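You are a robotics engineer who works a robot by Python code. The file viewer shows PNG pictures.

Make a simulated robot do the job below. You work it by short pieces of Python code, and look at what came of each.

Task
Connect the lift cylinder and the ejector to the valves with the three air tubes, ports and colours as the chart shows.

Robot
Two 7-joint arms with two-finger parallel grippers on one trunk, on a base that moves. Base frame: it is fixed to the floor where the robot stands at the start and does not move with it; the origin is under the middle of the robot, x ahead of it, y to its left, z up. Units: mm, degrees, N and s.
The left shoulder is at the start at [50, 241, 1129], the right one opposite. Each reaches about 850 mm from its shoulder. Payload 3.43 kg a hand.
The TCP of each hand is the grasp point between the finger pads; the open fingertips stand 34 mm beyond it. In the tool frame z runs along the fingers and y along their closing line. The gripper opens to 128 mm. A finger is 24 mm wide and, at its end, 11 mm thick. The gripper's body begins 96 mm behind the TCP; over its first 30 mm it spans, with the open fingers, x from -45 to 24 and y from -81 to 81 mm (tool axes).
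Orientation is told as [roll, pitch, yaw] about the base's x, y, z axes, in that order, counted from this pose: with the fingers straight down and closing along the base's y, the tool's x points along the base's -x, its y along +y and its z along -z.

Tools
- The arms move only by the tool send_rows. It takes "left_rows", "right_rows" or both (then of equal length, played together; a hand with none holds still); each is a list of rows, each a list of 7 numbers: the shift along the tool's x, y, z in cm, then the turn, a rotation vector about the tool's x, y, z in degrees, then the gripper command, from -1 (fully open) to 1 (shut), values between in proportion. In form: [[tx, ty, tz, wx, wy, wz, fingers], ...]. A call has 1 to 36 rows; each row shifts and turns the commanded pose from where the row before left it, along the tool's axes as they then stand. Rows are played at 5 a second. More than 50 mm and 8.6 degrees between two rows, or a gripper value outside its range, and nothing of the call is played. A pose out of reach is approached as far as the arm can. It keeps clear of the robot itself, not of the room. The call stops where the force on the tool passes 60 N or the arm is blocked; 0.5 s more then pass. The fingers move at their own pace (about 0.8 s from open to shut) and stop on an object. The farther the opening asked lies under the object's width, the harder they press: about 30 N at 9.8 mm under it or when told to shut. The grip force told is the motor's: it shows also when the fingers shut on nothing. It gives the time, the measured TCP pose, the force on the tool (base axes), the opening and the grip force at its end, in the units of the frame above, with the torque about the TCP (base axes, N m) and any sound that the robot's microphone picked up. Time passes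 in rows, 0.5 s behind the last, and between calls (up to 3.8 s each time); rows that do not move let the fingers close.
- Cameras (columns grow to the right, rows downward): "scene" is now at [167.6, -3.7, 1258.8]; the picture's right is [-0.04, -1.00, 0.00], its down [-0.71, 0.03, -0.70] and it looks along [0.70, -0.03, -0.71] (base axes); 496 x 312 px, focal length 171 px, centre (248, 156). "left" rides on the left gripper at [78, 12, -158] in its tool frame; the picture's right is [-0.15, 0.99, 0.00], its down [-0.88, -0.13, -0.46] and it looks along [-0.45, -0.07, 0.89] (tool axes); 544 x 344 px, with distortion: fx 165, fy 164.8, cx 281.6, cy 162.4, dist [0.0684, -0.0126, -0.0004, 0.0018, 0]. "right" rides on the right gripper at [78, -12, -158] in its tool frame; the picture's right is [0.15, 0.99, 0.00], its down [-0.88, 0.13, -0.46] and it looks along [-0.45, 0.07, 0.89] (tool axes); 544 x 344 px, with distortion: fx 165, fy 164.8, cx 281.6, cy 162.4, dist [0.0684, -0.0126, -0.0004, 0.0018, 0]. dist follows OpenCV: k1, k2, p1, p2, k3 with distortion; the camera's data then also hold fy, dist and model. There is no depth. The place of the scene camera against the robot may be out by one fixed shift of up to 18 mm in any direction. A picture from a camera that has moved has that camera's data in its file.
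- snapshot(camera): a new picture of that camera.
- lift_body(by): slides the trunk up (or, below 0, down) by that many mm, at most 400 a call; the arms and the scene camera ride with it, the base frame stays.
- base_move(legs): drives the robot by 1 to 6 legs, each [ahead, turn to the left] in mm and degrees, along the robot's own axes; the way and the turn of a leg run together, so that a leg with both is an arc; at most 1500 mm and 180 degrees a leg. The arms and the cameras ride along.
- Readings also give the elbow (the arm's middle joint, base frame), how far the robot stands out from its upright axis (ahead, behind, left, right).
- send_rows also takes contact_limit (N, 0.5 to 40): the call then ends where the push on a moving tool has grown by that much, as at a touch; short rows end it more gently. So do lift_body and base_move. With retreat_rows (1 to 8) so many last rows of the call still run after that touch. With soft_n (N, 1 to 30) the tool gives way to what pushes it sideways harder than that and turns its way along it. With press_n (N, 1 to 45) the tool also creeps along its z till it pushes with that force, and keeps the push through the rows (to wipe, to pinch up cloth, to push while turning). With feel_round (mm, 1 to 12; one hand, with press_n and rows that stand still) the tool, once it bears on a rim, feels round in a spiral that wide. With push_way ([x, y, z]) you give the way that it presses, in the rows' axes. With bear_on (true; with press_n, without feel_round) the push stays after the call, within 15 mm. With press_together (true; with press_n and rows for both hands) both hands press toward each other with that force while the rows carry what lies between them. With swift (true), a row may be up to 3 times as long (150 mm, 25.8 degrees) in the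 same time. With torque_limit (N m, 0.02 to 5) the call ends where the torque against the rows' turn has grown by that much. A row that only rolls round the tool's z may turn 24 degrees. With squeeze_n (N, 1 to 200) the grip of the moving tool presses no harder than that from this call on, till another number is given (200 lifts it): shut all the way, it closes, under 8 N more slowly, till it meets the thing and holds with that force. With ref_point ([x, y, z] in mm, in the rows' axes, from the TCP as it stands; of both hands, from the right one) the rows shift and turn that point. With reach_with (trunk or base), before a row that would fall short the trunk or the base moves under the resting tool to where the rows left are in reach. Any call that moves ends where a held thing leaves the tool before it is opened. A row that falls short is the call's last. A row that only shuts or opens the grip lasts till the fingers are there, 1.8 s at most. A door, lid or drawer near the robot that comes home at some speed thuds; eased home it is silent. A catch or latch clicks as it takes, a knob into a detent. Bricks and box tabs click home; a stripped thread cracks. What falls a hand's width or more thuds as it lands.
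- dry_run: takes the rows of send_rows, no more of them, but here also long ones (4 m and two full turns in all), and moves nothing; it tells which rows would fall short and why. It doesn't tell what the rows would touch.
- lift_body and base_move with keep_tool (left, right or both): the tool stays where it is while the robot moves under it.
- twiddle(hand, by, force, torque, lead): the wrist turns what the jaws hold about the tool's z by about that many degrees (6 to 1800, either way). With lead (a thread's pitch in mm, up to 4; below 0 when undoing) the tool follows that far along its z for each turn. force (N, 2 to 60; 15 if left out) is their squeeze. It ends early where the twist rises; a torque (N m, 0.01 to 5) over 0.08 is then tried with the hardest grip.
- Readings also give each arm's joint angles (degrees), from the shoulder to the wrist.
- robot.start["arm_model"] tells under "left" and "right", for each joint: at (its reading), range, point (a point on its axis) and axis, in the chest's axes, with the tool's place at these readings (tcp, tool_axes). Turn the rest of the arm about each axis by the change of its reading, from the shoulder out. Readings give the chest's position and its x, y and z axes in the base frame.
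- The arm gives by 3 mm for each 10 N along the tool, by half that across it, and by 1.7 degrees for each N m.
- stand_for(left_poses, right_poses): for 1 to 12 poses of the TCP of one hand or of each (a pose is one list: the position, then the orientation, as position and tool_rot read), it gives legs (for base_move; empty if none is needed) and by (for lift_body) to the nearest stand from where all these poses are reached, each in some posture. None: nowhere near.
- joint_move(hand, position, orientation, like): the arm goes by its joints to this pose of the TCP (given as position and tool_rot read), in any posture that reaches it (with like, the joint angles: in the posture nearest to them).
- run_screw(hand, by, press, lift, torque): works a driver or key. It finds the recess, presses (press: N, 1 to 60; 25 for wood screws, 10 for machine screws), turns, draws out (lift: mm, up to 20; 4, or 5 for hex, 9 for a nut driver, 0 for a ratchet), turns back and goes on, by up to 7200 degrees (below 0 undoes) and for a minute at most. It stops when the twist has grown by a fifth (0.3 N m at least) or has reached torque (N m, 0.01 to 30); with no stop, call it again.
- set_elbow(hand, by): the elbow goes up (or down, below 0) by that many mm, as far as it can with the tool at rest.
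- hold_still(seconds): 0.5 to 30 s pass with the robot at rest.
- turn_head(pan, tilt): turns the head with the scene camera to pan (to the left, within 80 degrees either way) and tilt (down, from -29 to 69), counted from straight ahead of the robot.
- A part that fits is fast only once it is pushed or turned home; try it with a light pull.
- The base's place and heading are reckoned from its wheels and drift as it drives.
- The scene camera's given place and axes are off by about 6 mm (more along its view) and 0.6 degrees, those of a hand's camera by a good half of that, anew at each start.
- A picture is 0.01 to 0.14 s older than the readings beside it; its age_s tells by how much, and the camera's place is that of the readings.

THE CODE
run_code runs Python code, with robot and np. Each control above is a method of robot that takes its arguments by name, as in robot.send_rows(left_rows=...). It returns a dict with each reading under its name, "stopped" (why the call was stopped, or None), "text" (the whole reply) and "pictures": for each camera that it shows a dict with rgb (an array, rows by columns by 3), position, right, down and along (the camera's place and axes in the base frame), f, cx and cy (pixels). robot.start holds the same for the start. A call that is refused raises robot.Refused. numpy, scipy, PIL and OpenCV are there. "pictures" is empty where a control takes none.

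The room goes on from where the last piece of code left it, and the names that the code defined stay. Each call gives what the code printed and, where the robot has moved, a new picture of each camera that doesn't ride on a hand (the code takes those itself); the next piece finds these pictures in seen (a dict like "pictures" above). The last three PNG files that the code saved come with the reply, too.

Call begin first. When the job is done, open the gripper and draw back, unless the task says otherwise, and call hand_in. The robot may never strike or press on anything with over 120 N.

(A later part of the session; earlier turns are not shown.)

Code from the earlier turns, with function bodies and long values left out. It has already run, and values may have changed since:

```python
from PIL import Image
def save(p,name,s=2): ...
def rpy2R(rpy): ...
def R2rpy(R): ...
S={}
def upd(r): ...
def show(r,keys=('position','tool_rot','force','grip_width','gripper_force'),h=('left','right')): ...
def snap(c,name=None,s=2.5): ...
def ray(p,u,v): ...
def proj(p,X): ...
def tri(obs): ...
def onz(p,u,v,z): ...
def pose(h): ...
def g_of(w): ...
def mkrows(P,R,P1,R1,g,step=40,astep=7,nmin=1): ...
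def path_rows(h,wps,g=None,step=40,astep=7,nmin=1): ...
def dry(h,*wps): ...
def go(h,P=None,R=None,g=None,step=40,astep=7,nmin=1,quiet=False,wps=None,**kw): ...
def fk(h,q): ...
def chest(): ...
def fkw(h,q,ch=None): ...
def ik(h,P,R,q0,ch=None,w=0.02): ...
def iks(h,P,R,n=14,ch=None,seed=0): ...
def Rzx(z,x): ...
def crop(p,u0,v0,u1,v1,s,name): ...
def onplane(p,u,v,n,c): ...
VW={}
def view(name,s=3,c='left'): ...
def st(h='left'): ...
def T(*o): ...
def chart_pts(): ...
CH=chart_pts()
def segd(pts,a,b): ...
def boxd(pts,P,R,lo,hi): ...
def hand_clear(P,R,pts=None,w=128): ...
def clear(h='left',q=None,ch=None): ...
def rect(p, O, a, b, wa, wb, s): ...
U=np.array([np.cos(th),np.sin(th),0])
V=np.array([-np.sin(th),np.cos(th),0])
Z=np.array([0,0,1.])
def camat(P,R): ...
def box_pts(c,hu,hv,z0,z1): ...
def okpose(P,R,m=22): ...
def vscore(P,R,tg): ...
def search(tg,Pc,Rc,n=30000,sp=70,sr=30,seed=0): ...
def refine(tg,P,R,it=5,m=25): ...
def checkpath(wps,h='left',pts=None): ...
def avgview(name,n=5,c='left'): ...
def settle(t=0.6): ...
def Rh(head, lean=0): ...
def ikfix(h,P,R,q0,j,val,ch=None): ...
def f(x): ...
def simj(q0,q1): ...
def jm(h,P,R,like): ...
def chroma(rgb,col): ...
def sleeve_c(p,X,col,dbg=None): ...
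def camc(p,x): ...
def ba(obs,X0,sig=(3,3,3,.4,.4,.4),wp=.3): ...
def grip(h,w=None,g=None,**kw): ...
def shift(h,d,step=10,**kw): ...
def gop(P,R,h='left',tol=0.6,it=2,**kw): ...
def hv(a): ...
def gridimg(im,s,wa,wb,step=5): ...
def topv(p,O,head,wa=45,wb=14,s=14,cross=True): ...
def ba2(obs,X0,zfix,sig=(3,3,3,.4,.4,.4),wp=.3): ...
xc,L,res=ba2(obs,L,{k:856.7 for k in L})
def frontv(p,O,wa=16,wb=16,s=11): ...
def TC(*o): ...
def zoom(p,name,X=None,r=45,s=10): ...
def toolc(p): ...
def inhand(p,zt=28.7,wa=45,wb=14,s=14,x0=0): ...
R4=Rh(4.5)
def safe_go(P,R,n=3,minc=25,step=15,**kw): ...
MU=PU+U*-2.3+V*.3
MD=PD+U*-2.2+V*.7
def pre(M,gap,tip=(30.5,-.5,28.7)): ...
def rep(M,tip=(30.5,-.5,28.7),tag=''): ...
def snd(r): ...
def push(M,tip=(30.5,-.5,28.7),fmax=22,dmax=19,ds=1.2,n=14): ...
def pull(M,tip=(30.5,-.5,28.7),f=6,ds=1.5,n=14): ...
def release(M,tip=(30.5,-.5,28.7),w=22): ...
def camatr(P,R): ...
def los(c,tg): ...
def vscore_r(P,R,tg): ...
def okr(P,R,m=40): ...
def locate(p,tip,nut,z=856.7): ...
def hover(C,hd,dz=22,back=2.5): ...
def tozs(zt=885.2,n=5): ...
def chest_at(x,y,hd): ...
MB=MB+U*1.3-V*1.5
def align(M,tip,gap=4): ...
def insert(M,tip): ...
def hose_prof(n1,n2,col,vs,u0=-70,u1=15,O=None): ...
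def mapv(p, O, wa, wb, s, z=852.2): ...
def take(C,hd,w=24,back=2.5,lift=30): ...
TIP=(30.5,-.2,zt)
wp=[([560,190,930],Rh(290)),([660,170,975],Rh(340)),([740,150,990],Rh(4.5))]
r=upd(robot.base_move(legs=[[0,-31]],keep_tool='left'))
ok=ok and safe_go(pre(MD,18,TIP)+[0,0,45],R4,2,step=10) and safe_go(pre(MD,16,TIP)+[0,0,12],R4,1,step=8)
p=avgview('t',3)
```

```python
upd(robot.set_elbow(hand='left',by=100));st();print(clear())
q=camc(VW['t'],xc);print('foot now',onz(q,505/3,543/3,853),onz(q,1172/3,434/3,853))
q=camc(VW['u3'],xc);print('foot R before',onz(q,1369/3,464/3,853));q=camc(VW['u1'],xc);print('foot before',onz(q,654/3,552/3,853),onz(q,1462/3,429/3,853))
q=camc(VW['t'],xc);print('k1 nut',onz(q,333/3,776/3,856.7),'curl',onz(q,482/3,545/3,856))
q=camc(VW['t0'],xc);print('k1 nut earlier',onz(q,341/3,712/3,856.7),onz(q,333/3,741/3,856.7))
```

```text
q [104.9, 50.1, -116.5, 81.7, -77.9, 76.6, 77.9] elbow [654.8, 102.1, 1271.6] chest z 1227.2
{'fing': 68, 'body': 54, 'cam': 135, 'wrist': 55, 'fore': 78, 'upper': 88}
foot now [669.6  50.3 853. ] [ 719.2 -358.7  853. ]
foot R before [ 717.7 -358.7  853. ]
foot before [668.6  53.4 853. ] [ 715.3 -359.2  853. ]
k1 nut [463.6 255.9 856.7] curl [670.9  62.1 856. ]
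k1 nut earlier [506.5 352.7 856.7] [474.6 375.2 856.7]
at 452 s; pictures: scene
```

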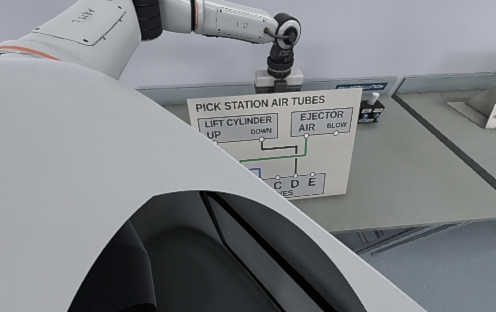

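```python
CH=CH+np.array([6,0,0])
def safe_go(P,R,n=3,minc=25,step=15,ez=1245,**kw):
    P0,_=pose('left');P=np.array(P,float);n=max(n,int(np.ceil(np.linalg.norm(P-P0)/45)))
    for a in np.linspace(0,1,n+1)[1:]:
        r=go('left',P0+(P-P0)*a,R,step=step,quiet=True,**kw);c=clear()
        if min(c['fore'],c['upper'])<75 and S['left_elbow'][2]<ez and S['left_joint angles'][1]<84 and S['left_joint angles'][2]>-135:
            upd(robot.set_elbow(hand='left',by=min(50,ez+20-S['left_elbow'][2])));c=clear()
        print(S['left_position'],c,'elb',S['left_elbow'][2])
        if r['stopped'] or min(c.values())<minc: print('halt');return False
    return True
MD=MD+U*2.0-V*1.5
safe_go(pre(MD,14,TIP)+[0,0,10],R4,1,step=8) and align(MD,TIP)
```

```text
[763.5, -170.9, 939.8] {'fing': 66, 'body': 51, 'cam': 137, 'wrist': 56, 'fore': 57, 'upper': 73} elb 1257.3
left position=[774.6, -171.1, 930.2] tool_rot=[0.2, 0.4, -175.3] force=[0.2, -0.2, -0.4] grip_width=11.4 gripper_force=30.2
{'fing': 76, 'body': 60, 'cam': 147, 'wrist': 65, 'fore': 56, 'upper': 68}
 depth -3.0 v 0.1 z 0.9 F(u,v,z) -0.3 -0.3 -0.5 T [-0.02, 0.01, 0.01] w 11.4
at 458 s; pictures: scene, c1.png
```

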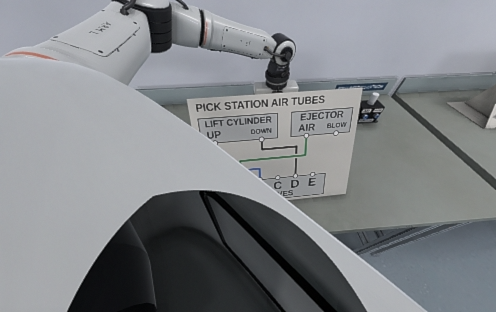

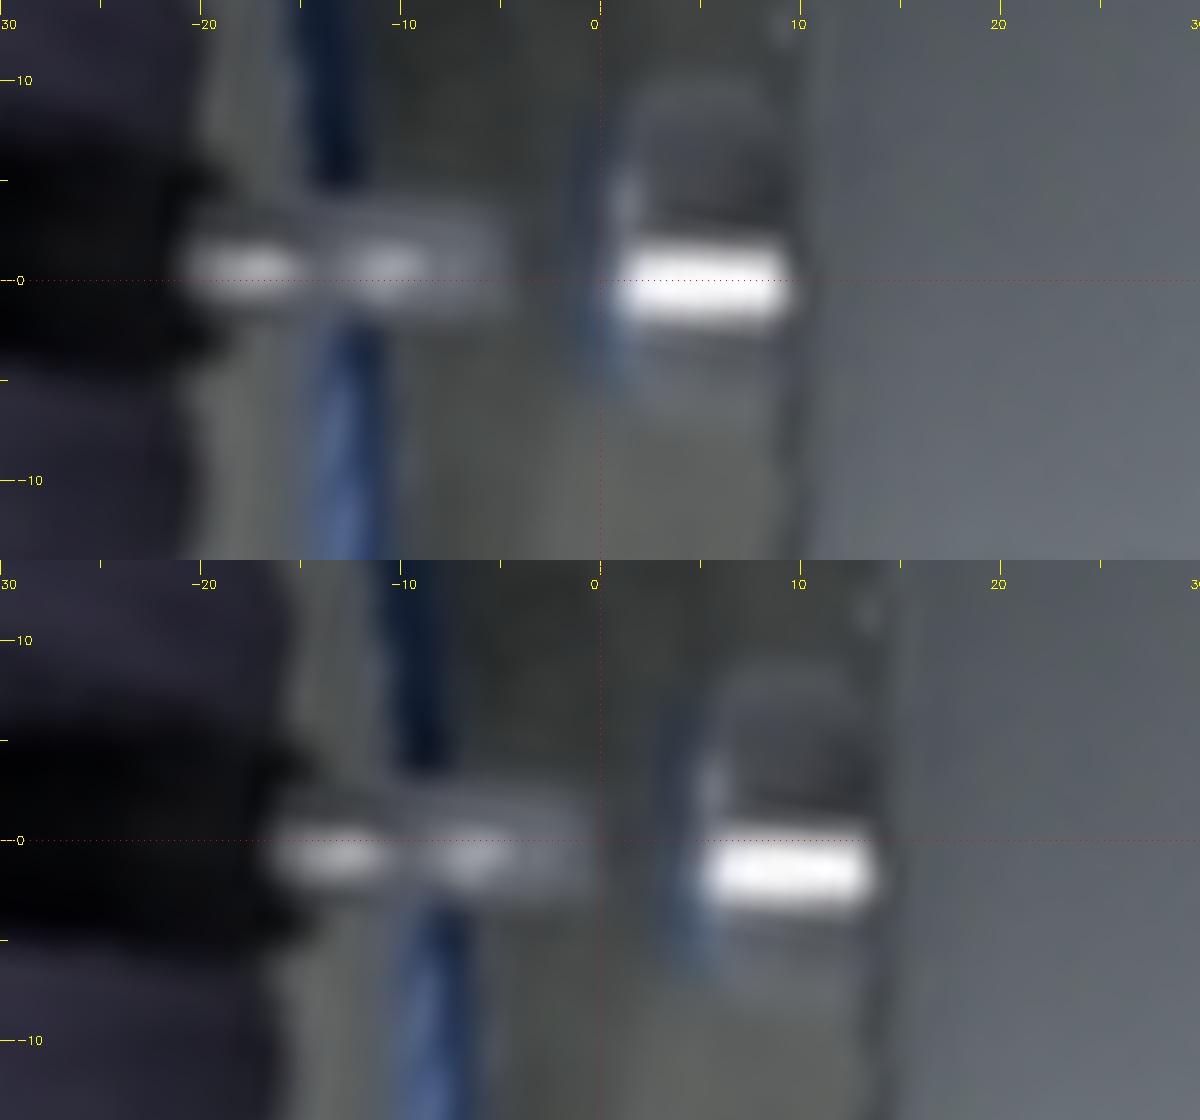

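```python
shift('left',V*.5-Z*.8,step=.5);settle()
insert(MD,TIP)
```

```text
stopped in row 18 (left hand): the force on the tool changed by as much as was asked; the commanded pose now lies on the row's line, as far along as the tool got
 depth 6.9 v 1.0 z -0.6 F(u,v,z) -0.6 1.4 -4.3 T [0.0, 0.15, 0.06] w 11.4
at 465 s; pictures: scene, c1.png
```

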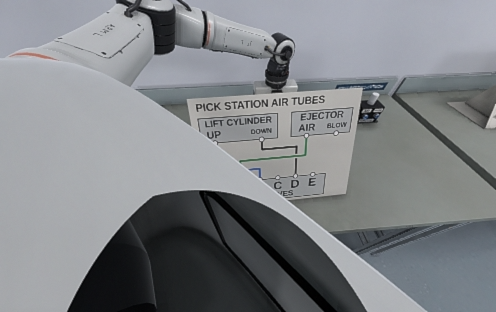

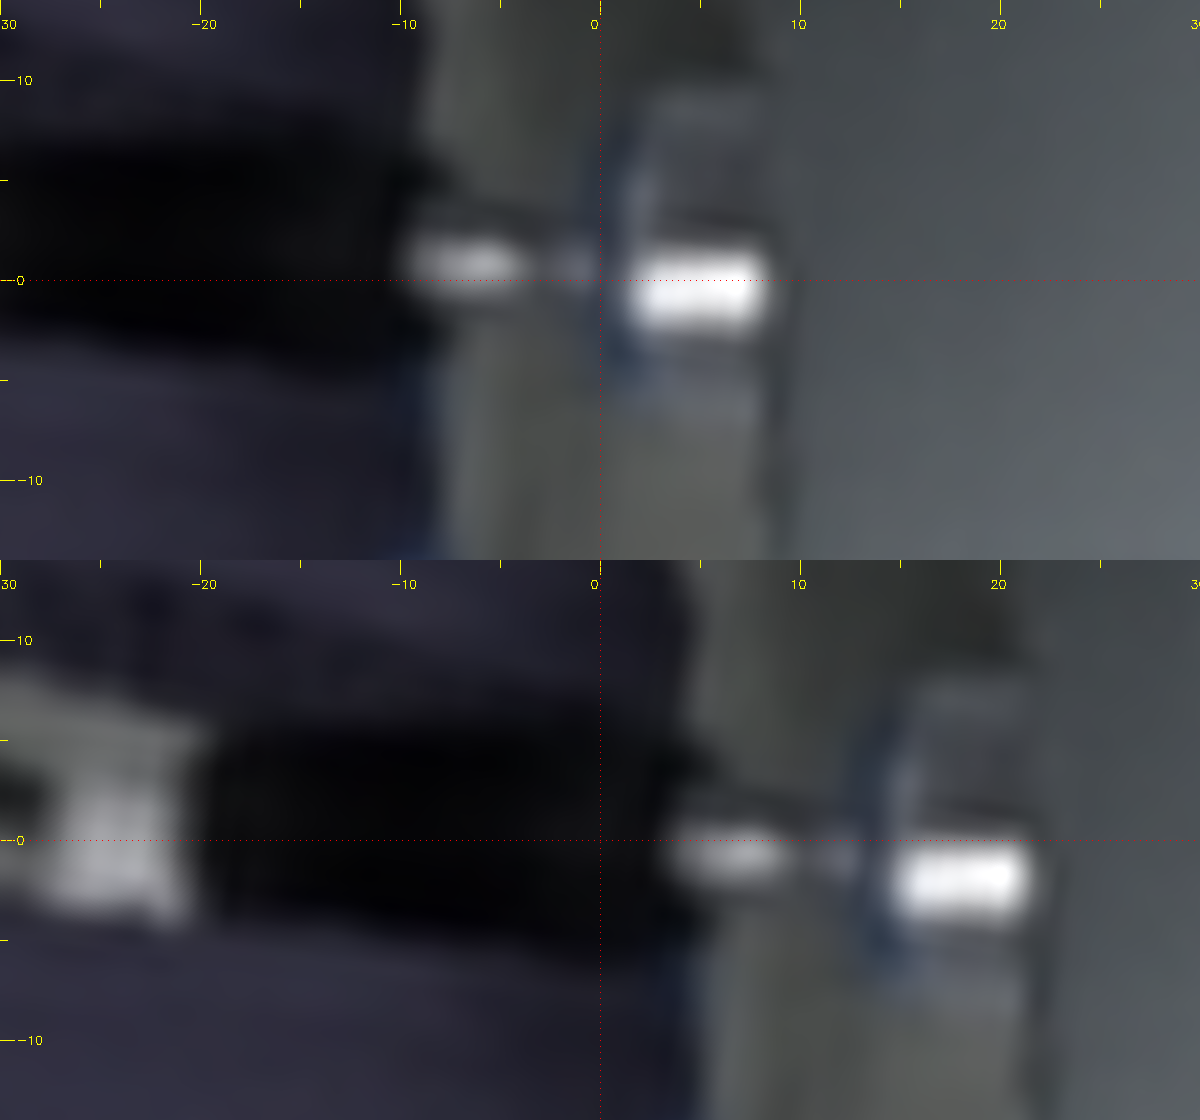

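```python
def push(M,tip=(30.5,-.5,28.7),fmax=16,dmax=21.5,ds=1.5,n=16):
    d,F=rep(M,tip)
    for i in range(n):
        lat=V*np.clip((F@V)*.2,-.6,.6)*(abs(F@V)>1.8)+Z*np.clip(F[2]*.25,-1,1)*(abs(F[2])>2.5)
        r=shift('left',U*ds+lat,step=.6);snd(r)
        if r['stopped']:print(r['stopped'])
        d,F=rep(M,tip)
        if -F@U>fmax or d>dmax or r['stopped']:break
push(MD,TIP)
```

```text
depth 6.9 v 1.0 z -0.6 F(u,v,z) 0.6 3.3 -4.9 T [0.08, 0.11, 0.05] w 11.4
 depth 7.2 v 0.5 z 0.0 F(u,v,z) -3.2 2.1 -2.1 T [0.02, 0.19, 0.08] w 11.4
 depth 7.6 v 0.4 z 0.0 F(u,v,z) -4.5 3.3 -2.1 T [0.09, 0.22, 0.11] w 11.4
 depth 10.8 v -0.3 z -1.1 F(u,v,z) -4.2 2.9 -3.3 T [0.05, 0.2, 0.07] w 11.4
 depth 11.2 v -0.2 z -1.2 F(u,v,z) -4.7 1.7 -1.8 T [0.04, 0.17, 0.04] w 11.4
 depth 11.8 v 0.2 z -1.3 F(u,v,z) -6.7 2.0 -1.4 T [0.03, 0.22, 0.03] w 11.4
 depth 12.3 v 0.4 z -0.9 F(u,v,z) -9.0 2.4 -0.2 T [0.06, 0.28, 0.09] w 11.4
 depth 12.8 v 0.5 z -0.3 F(u,v,z) -9.5 1.7 -2.5 T [0.01, 0.3, -0.01] w 11.4
 depth 13.1 v 0.7 z -1.3 F(u,v,z) -11.7 1.8 -0.8 T [0.03, 0.31, 0.05] w 11.4
 depth 16.1 v 0.5 z -0.9 F(u,v,z) -10.4 2.0 -2.8 T [-0.01, 0.34, 0.01] w 11.4
 depth 17.6 v -0.1 z -1.2 F(u,v,z) -10.7 2.0 0.7 T [0.01, 0.3, 0.05] w 11.4
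 depth 17.6 v 0.9 z -1.1 F(u,v,z) -12.8 0.6 0.0 T [-0.04, 0.33, 0.03] w 11.4
 depth 18.4 v 0.5 z -0.8 F(u,v,z) -14.3 0.7 -0.3 T [-0.03, 0.39, 0.06] w 11.4
 depth 18.5 v 0.8 z -1.2 F(u,v,z) -15.4 1.2 -0.1 T [0.0, 0.45, 0.06] w 11.4
 depth 17.8 v 0.4 z -0.1 F(u,v,z) -18.8 1.6 1.3 T [-0.02, 0.5, 0.06] w 11.4
at 485 s; pictures: scene
```

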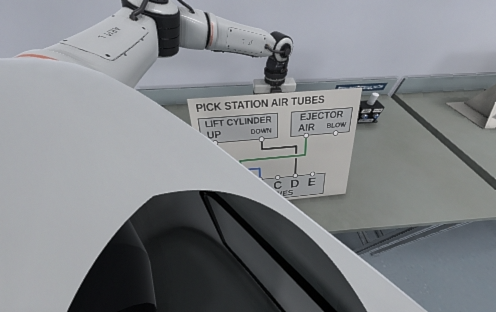

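```python
def upd(r):
    for k,v in r.items():
        if k not in('pictures','text'): S[k]=v
    for l in r.get('text','').split('\n'):
        if 'heard' in l.lower(): print('>>',l)
    return r
def snd(r): pass
d,F=pull(MD,TIP,f=7,ds=2)
if F@U>6.5 and d>15:
    release(MD,TIP)
    safe_go([770,-150,990],R4,1);grip('left',w=60);settle()
    p=avgview('t1',3);save(p,'t.png',3);Image.fromarray(np.vstack([topv(p,M,4.5,wa=45,s=14) for M in(MU,MD,MB)])).save('c1.png')
```

```text
pull depth 17.9 v 0.7 z -1.1 F(u,v,z) -15.8 1.5 0.1 T [0.01, 0.41, 0.05] w 11.4
pull depth 17.7 v 0.4 z -1.5 F(u,v,z) -13.0 0.4 -0.3 T [0.01, 0.33, 0.02] w 11.4
pull depth 17.9 v 0.6 z -1.1 F(u,v,z) -8.7 -0.5 -2.4 T [-0.03, 0.29, -0.03] w 11.4
pull depth 17.4 v 0.6 z -0.9 F(u,v,z) -5.4 -0.6 -1.5 T [-0.01, 0.2, 0.01] w 11.4
pull depth 17.3 v 0.7 z -1.2 F(u,v,z) -1.9 -2.2 0.7 T [-0.06, 0.1, 0.01] w 11.4
pull depth 17.2 v 0.4 z -0.8 F(u,v,z) 0.2 -3.2 -1.6 T [-0.05, 0.02, -0.06] w 11.4
pull depth 17.1 v 0.7 z -1.4 F(u,v,z) 3.2 -3.1 -1.0 T [-0.08, -0.04, -0.07] w 11.4
pull depth 16.9 v 1.0 z -2.0 F(u,v,z) 7.6 -4.4 0.6 T [-0.08, -0.16, -0.09] w 11.4
 depth 16.9 v 1.0 z -2.0 F(u,v,z) 7.3 -3.6 -0.2 T [-0.05, -0.19, -0.07] w 11.4
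eased depth 17.6 v 1.8 z -2.1 F(u,v,z) 2.4 -3.2 -2.0 T [-0.06, -0.06, -0.09] w 11.4
left position=[794.4, -167.4, 926.5] tool_rot=[0.2, 0.4, -175.3] force=[0.4, 0.0, 0.0] grip_width=22.6 gripper_force=0.1
None
None
left position=[790.2, -166.1, 971.2] tool_rot=[-0.1, 0.5, -175.5] force=[0.4, 1.4, -0.5] grip_width=22.6 gripper_force=0.0
[767.7, -150.0, 991.0] {'fing': 86, 'body': 65, 'cam': 143, 'wrist': 66, 'fore': 88, 'upper': 95} elb 1273.6
left position=[769.1, -149.0, 990.9] tool_rot=[-0.3, -0.3, -175.4] force=[0.3, 0.0, -0.8] grip_width=60.5 gripper_force=0.1
at 506 s; pictures: scene, t.png, c1.png
```

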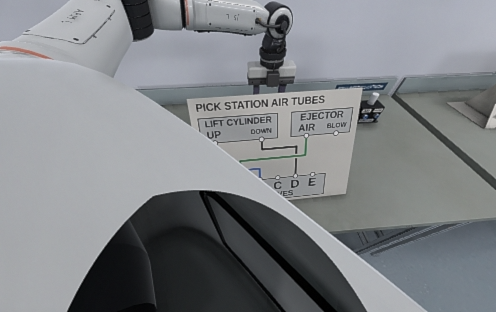

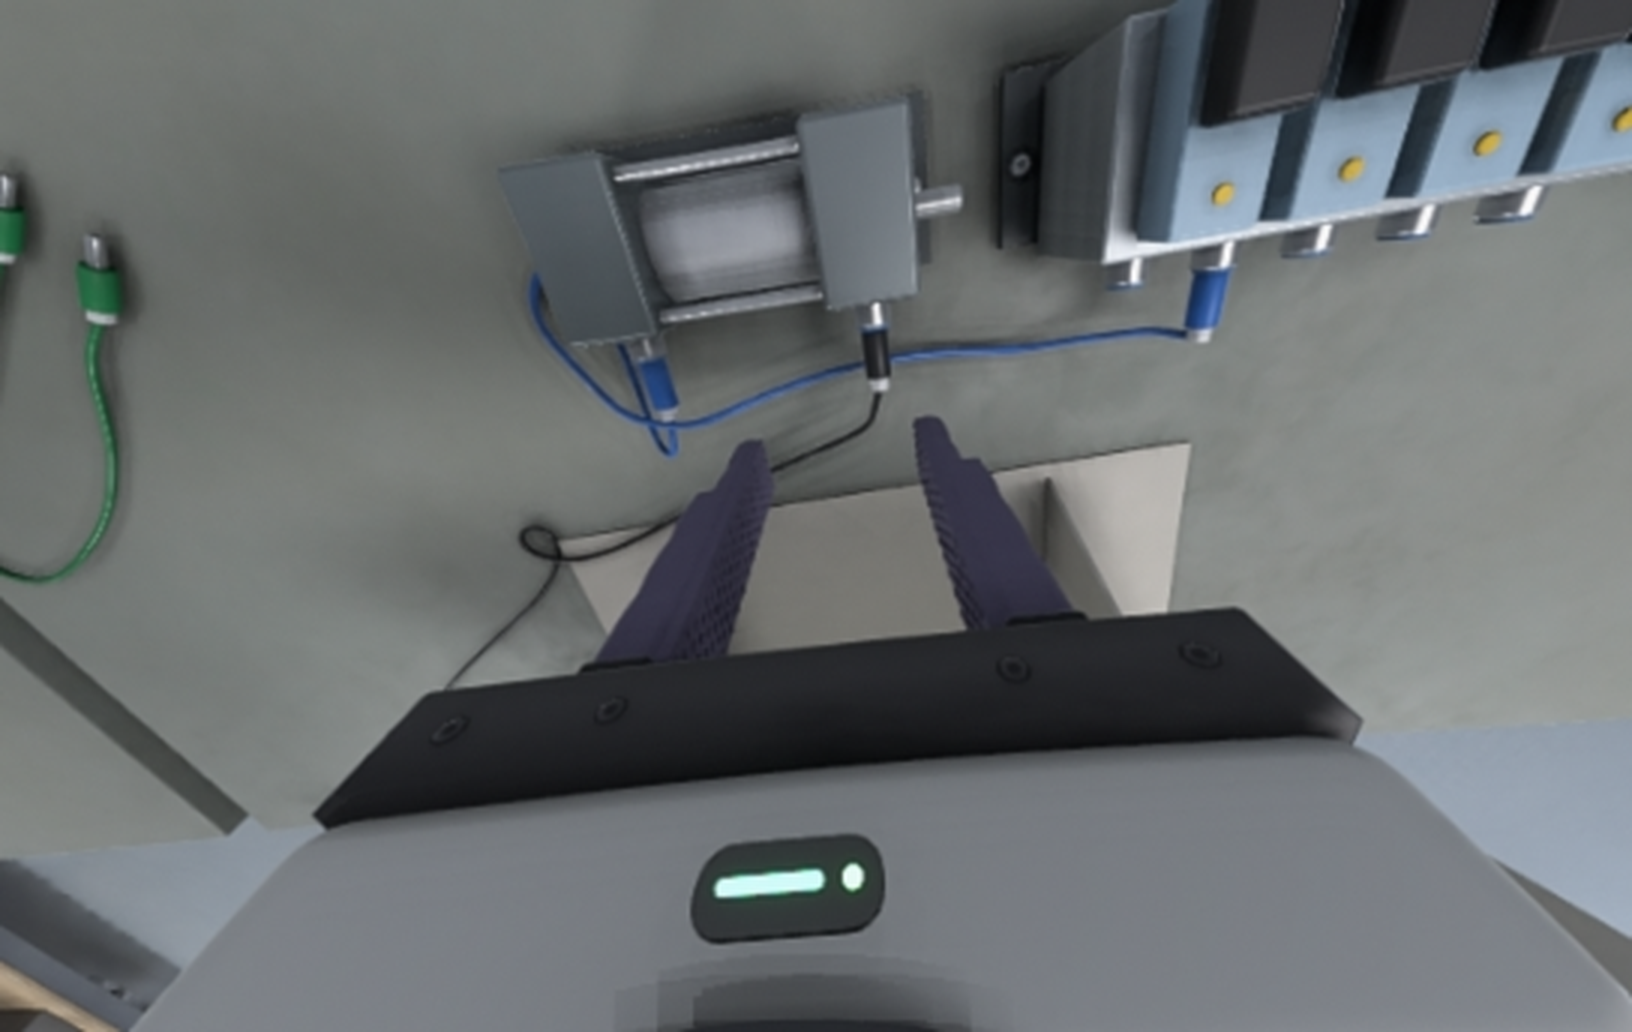

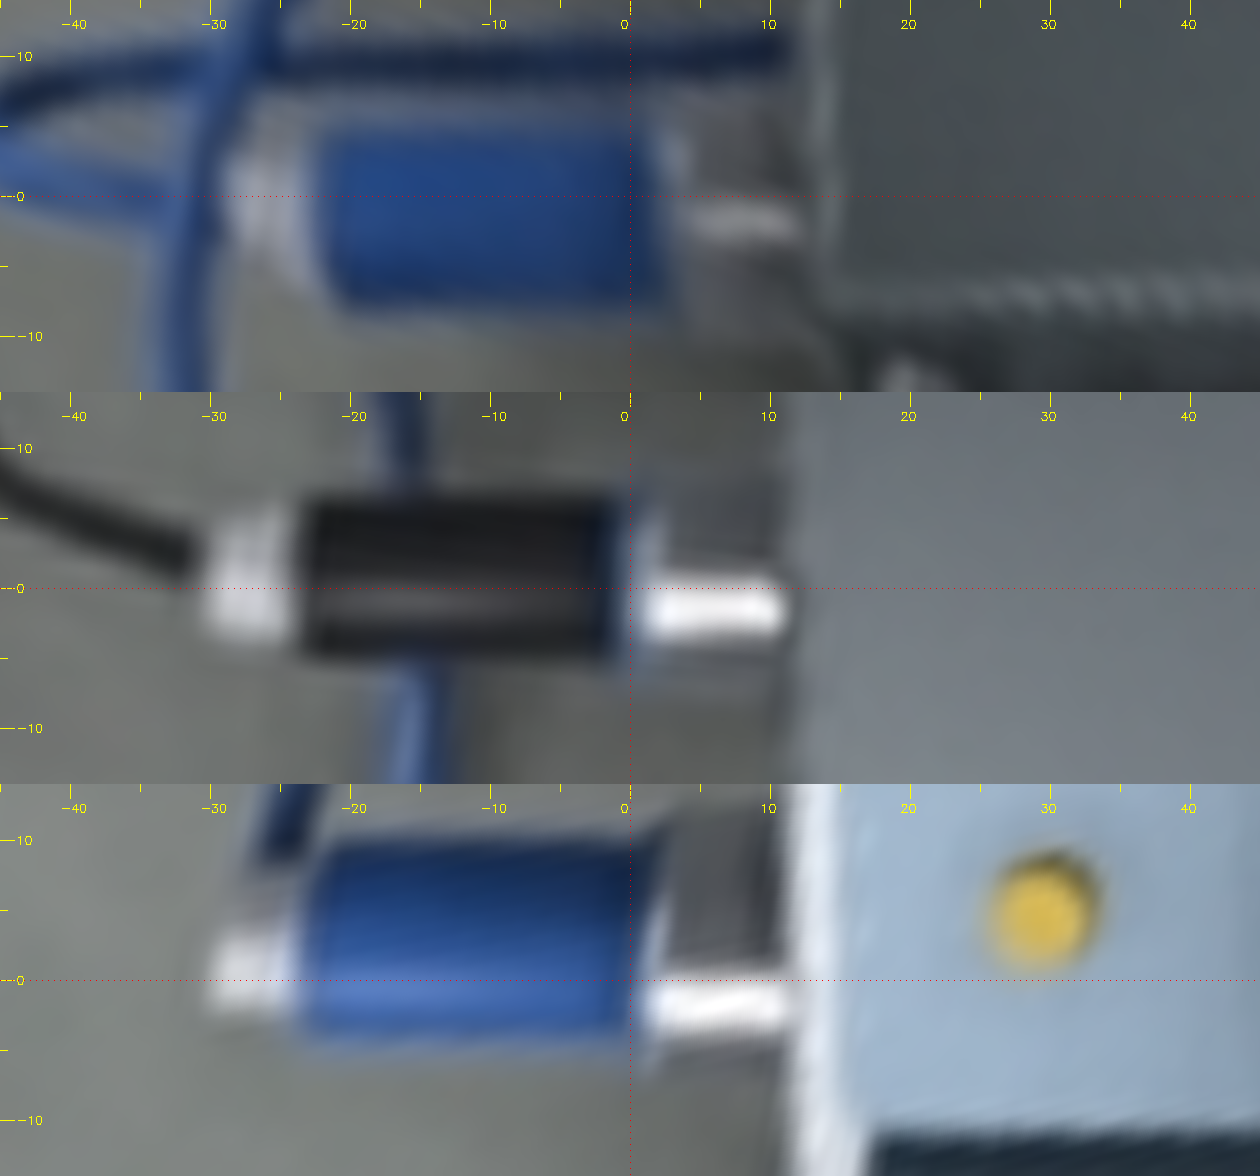

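```python
ok=safe_go([770,130,1000],R4,2);st()
if ok:
    r=upd(robot.base_move(legs=[[0,30]],keep_tool='left'));print(r['stopped'],S['robot x, y, heading']);st()
    wp=[([680,260,1000],Rh(-40)),([560,260,980],Rh(-90))]
    checkpath(wp);dry('left',*wp)
```

```text
[768.7, -109.6, 991.3] {'fing': 85, 'body': 70, 'cam': 149, 'wrist': 72, 'fore': 87, 'upper': 110} elb 1266.8
[769.5, -70.2, 992.9] {'fing': 89, 'body': 73, 'cam': 152, 'wrist': 76, 'fore': 86, 'upper': 125} elb 1261.9
[769.5, -29.3, 996.3] {'fing': 93, 'body': 78, 'cam': 158, 'wrist': 82, 'fore': 88, 'upper': 142} elb 1254.9
[769.8, 7.9, 996.7] {'fing': 98, 'body': 82, 'cam': 163, 'wrist': 86, 'fore': 91, 'upper': 157} elb 1246.6
[770.2, 53.0, 996.9] {'fing': 100, 'body': 85, 'cam': 167, 'wrist': 90, 'fore': 99, 'upper': 174} elb 1229.9
[768.8, 90.2, 998.4] {'fing': 107, 'body': 92, 'cam': 171, 'wrist': 97, 'fore': 112, 'upper': 186} elb 1217.1
[771.2, 129.1, 999.5] {'fing': 128, 'body': 97, 'cam': 177, 'wrist': 112, 'fore': 129, 'upper': 197} elb 1203.8
q [113.8, 99.3, -108.1, 99.1, -93.0, 95.8, 49.5] elbow [547.1, 326.8, 1203.8] chest z 1222.8
None [139.2, -46.2, -15.8]
q [102.5, 42.8, -108.6, 69.9, -78.0, 84.0, 44.5] elbow [531.1, 302.4, 1263.5] chest z 1217.8
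{'fing': 93, 'body': 66, 'cam': 94, 'wrist': 111, 'fore': 136, 'upper': 263, 'dev_fing': 96, 'dev_body': 185, 'dev_cam': 240, 'dev_wrist': 239, 'elbowz': 1216, 'ikok': 0} [ 109.5   91.2 -109.6  124.8  -90.4   90.1  -40.9]
every row is in reach
at 518 s; pictures: scene
```

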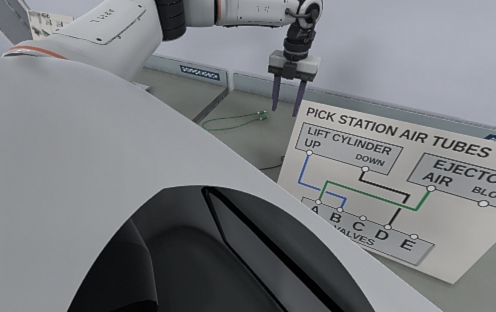

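```python
r=go('left',wps=wp+[([540,260,960],Rh(-130))],step=25,astep=7);settle();st();print(clear())
p=avgview('t',2);save(p,'t.png',3)
```

```text
left position=[540.4, 260.4, 960.9] tool_rot=[0.1, -0.2, 49.8] force=[-0.2, -0.8, 0.0] grip_width=60.5 gripper_force=0.1
q [100.2, 93.8, -104.5, 128.4, -93.3, 87.2, -79.6] elbow [332.1, 478.3, 1214.7] chest z 1217.8
{'fing': 152, 'body': 134, 'cam': 169, 'wrist': 175, 'fore': 185, 'upper': 335}
at 524 s; pictures: scene, t.png
```

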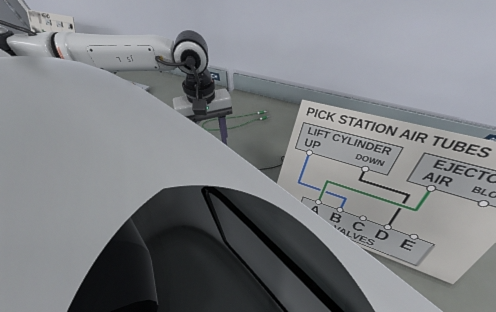

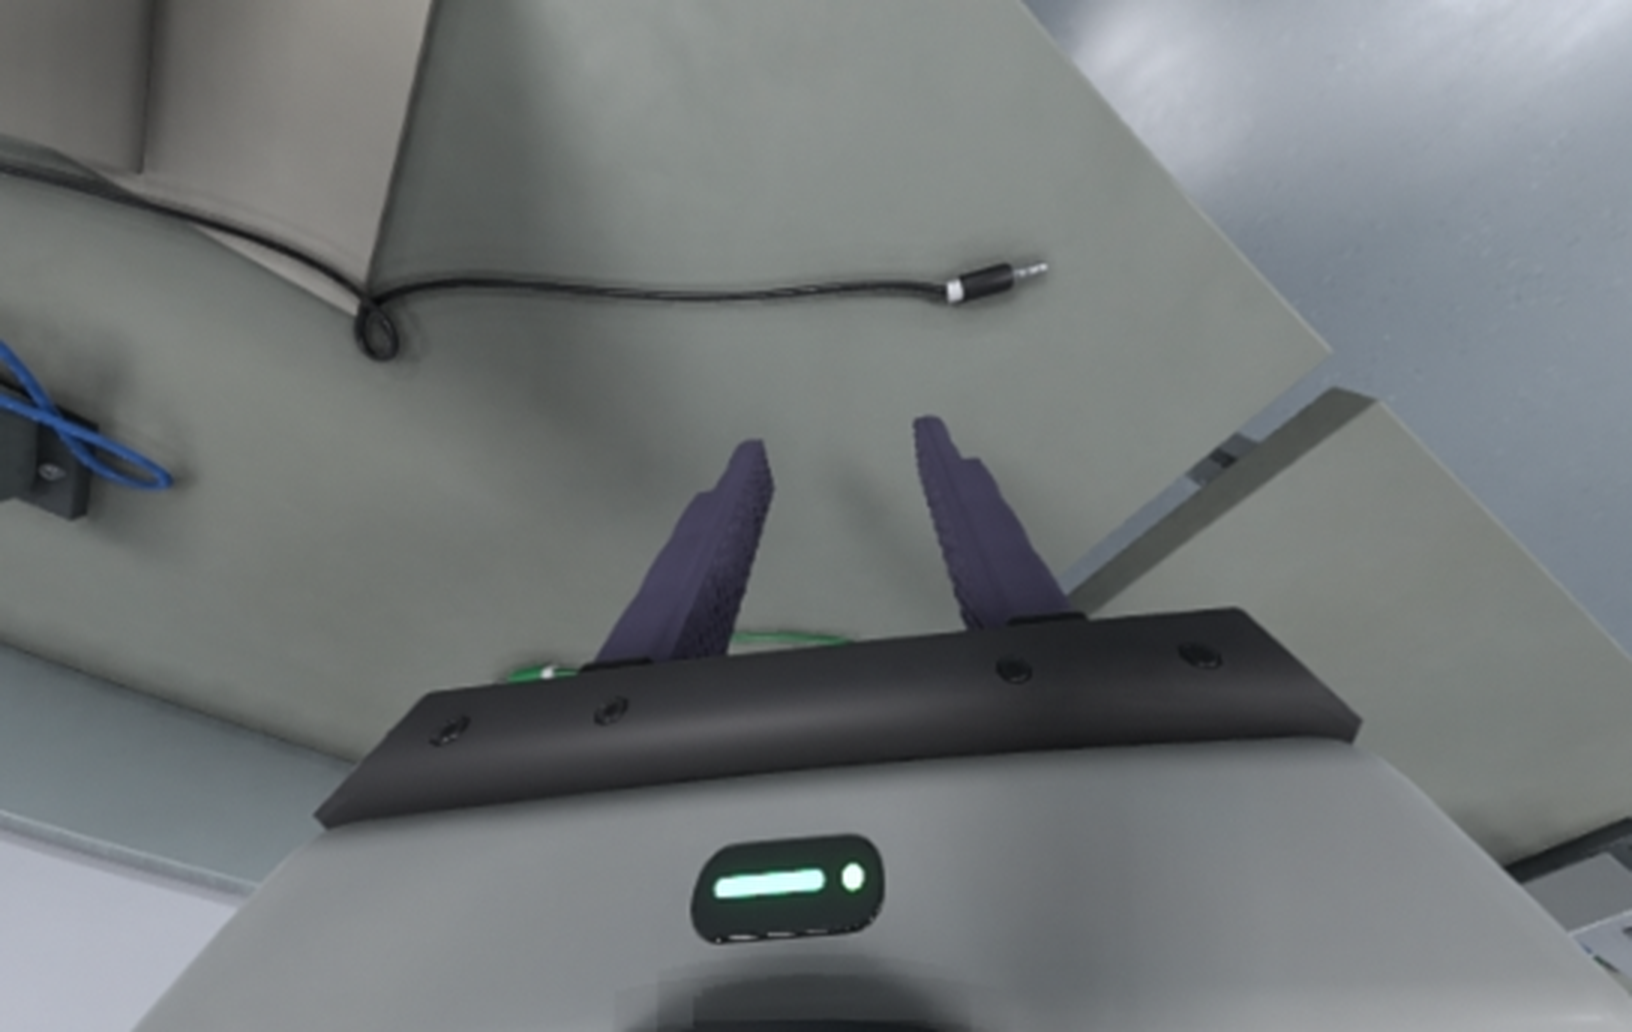

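```python
Ck,hk=locate(VW['t'],(1048,266),(955,291));print(Ck)
for hd_ in(-15.8,-5,5):
  ch=chest_at(139,-46,hd_)
  for j1 in(60,100):
    q,e=ikfix('left',np.r_[Ck[:2],885],Rh(hk),np.array([90,100,-100,135,-95,75,-150.]),0,j1,ch);print(hd_,q,round(e),fkw('left',q,ch)[2][3])
dry('left',([480,260,940],Rh(190)),(np.r_[Ck[:2],915],Rh(hk)),(np.r_[Ck[:2],885],Rh(hk)))
```

```text
len 43.1 head 145.5
[450.3 273.  856.7]
-15.8 [  60.   106.   -91.9  140.4 -109.7   64.4 -159.9] 0 [ 279.7  480.2 1256.5]
-15.8 [ 100.   110.4 -124.9  140.4 -112.3   76.9 -165. ] 0 [ 247.6  481.8 1196.5]
-5 [  60.    87.4  -83.8  134.2 -108.    74.2 -160.2] 0 [ 267.3  494.8 1208.7]
-5 [ 100.    86.8 -124.7  134.2 -107.4   72.2 -159.5] 0 [ 271.6  494.2 1218.5]
5 [  60.    70.5  -78.4  126.7 -107.9   82.5 -163.2] 0 [ 250.   492.6 1166.5]
5 [ 100.    67.6 -123.7  126.7 -102.    68.2 -159.2] 0 [ 276.3  489.4 1236.1]
every row is in reach
at 524 s; pictures: scene
```

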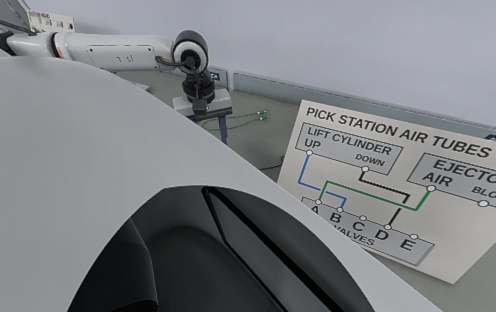

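```python
grip('left',w=28)
r=upd(robot.base_move(legs=[[0,10]],keep_tool='left'));print(r['stopped'],S['robot x, y, heading']);st()
r=go('left',[480,260,945],Rh(190),step=20,astep=7)
p=hover(Ck,hk,30)
```

```text
left position=[540.4, 260.3, 960.9] tool_rot=[0.0, -0.1, 50.2] force=[0.2, 0.4, 0.2] grip_width=28.8 gripper_force=0.0
None [137.4, -40.6, -5.5]
q [97.7, 75.0, -103.1, 120.4, -91.1, 84.4, -79.4] elbow [340.0, 477.3, 1226.9] chest z 1217.8
left position=[477.6, 260.3, 944.8] tool_rot=[-0.2, -0.1, 10.0] force=[0.5, 0.8, 0.5] grip_width=28.8 gripper_force=0.0
left position=[452.2, 270.9, 916.7] tool_rot=[-0.1, -0.1, -34.8] force=[0.3, -0.2, 0.2] grip_width=28.8 gripper_force=0.0
q [88.0, 89.5, -104.1, 137.5, -102.0, 79.1, -160.0] elbow [266.2, 504.0, 1209.9] chest z 1217.8
at 534 s; pictures: scene, c1.png
```

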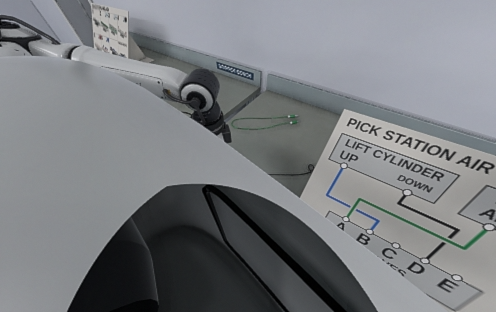

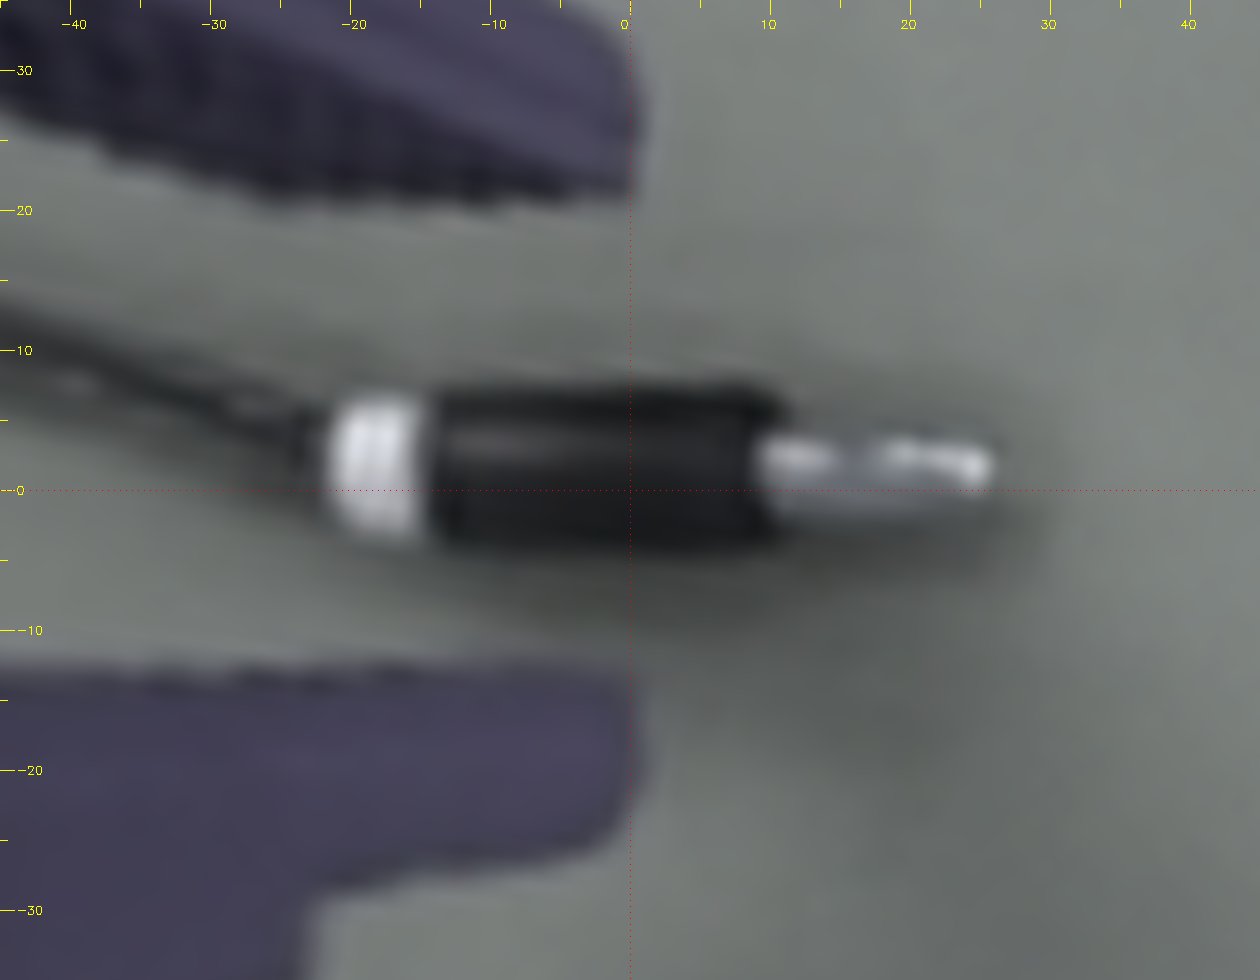

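```python
C=Ck+hv(hk)*-2.2+hv(hk+90)*1.5
zt=take(C,hk,w=26,lift=30);st()
```

```text
left position=[452.2, 270.9, 916.8] tool_rot=[-0.1, -0.1, -34.8] force=[0.5, 0.0, 0.2] grip_width=25.4 gripper_force=0.1
left position=[454.4, 271.1, 903.2] tool_rot=[0.0, 0.0, -34.7] force=[-0.4, 0.4, -0.9] grip_width=25.4 gripper_force=0.0
left position=[453.6, 268.8, 888.2] tool_rot=[0.0, 0.0, -34.2] force=[0.0, -0.1, 0.8] grip_width=25.4 gripper_force=0.1
z 888.3 [0.0, -0.1, 0.8]
z 885.3 [0.8, 0.4, 0.1]
left position=[455.2, 268.8, 885.0] tool_rot=[0.0, 0.0, -34.2] force=[0.1, -0.4, -0.1] grip_width=11.4 gripper_force=30.0
left position=[455.2, 268.8, 885.0] tool_rot=[0.0, 0.0, -34.2] force=[1.0, -0.2, 0.3] grip_width=11.4 gripper_force=30.0
z at grip 885.3548041729714
left position=[453.6, 269.1, 913.7] tool_rot=[0.2, 0.3, -34.2] force=[0.3, -0.3, 0.0] grip_width=11.4 gripper_force=30.3
q [86.3, 88.3, -102.7, 136.9, -102.3, 79.3, -158.8] elbow [269.6, 499.0, 1210.2] chest z 1217.8
at 550 s; pictures: scene, c1.png
```

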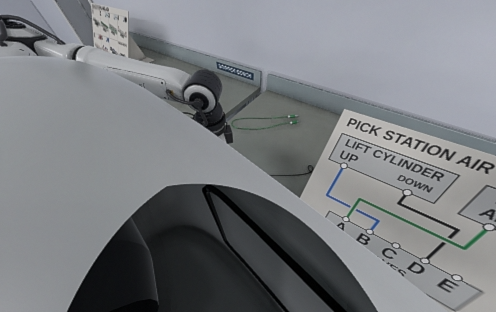

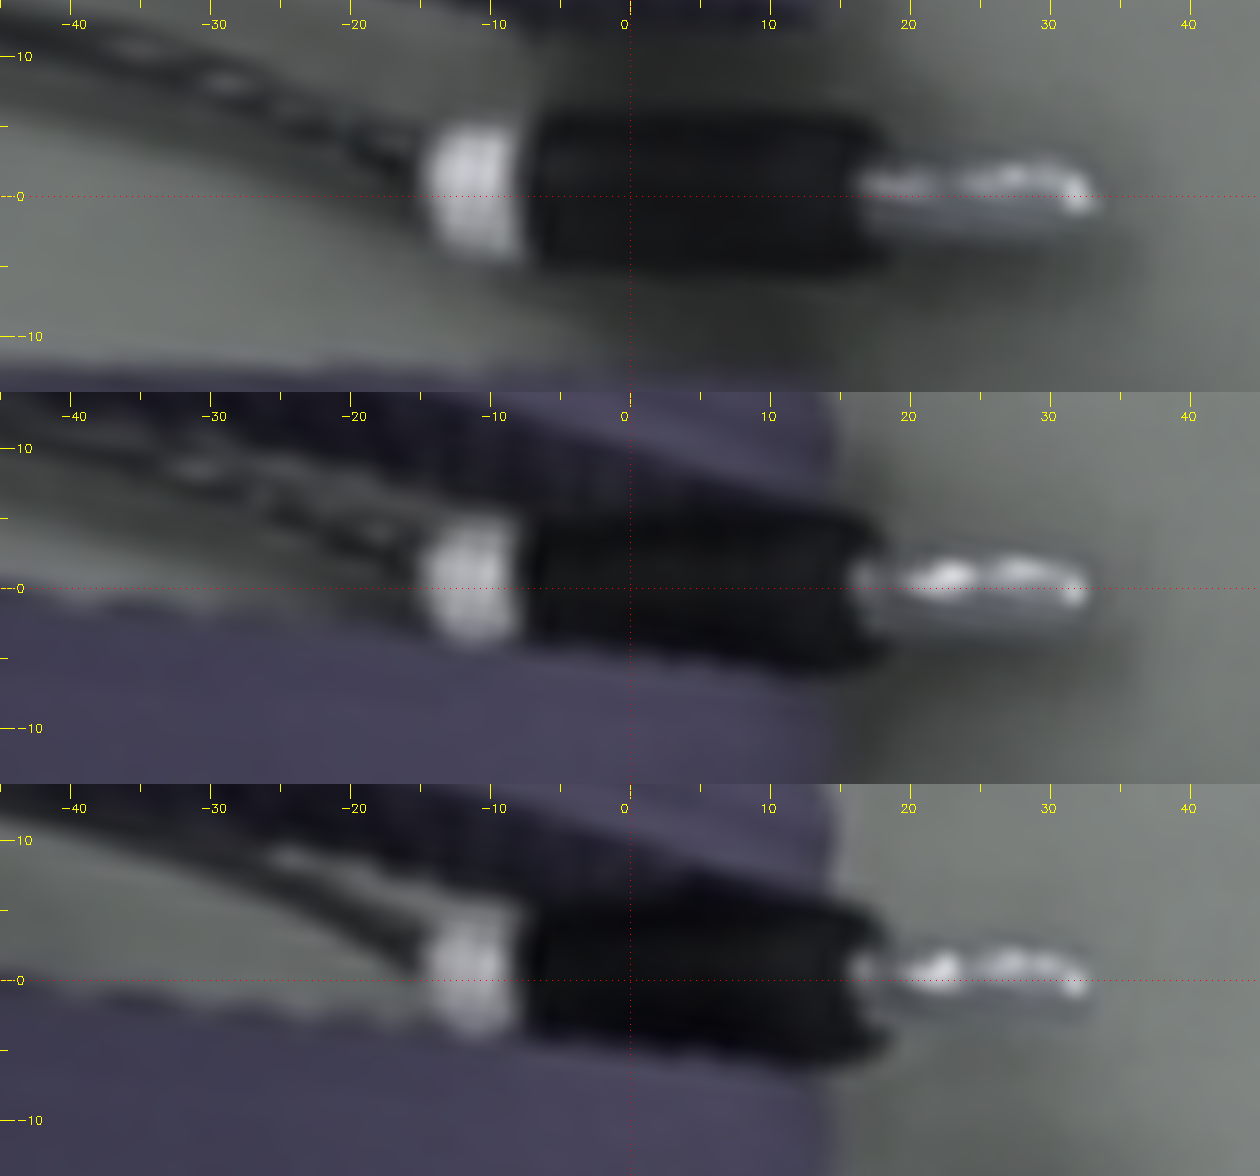

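```python
TIP=(33.,-.3,zt)
wp=[([540,260,940],Rh(180)),([660,250,990],Rh(260)),([720,200,1030],Rh(330)),([730,150,1050],Rh(4.5))]
checkpath(wp);dry('left',*wp)
```

```text
{'fing': 79, 'body': 56, 'cam': 77, 'wrist': 114, 'fore': 156, 'upper': 277, 'dev_fing': 130, 'dev_body': 234, 'dev_cam': 264, 'dev_wrist': 285, 'elbowz': 1212, 'ikok': 0} [ 99.9  35.  -94.3  69.9 -82.9  94.1  45. ]
every row is in reach
at 550 s; pictures: scene
```

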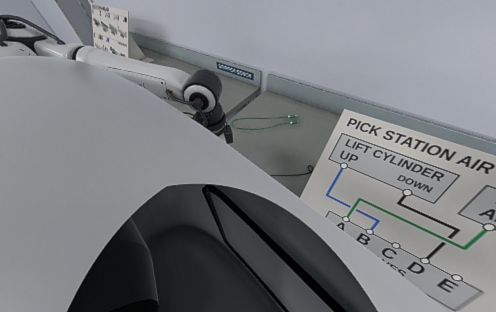

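```python
r=go('left',wps=wp,step=15,astep=6);settle();st();print(clear())
view('t');ps_=snap('scene');crop(ps_,200,60,380,200,7,'c1.png')
```

```text
left position=[731.0, 150.2, 1053.1] tool_rot=[0.1, -0.2, -175.6] force=[0.6, -0.1, 0.3] grip_width=11.4 gripper_force=30.7
q [102.9, 34.5, -100.2, 69.4, -79.0, 91.1, 44.0] elbow [489.2, 328.9, 1279.7] chest z 1223.6
{'fing': 94, 'body': 65, 'cam': 161, 'wrist': 117, 'fore': 159, 'upper': 282}
at 559 s; pictures: scene, t.png, c1.png
```

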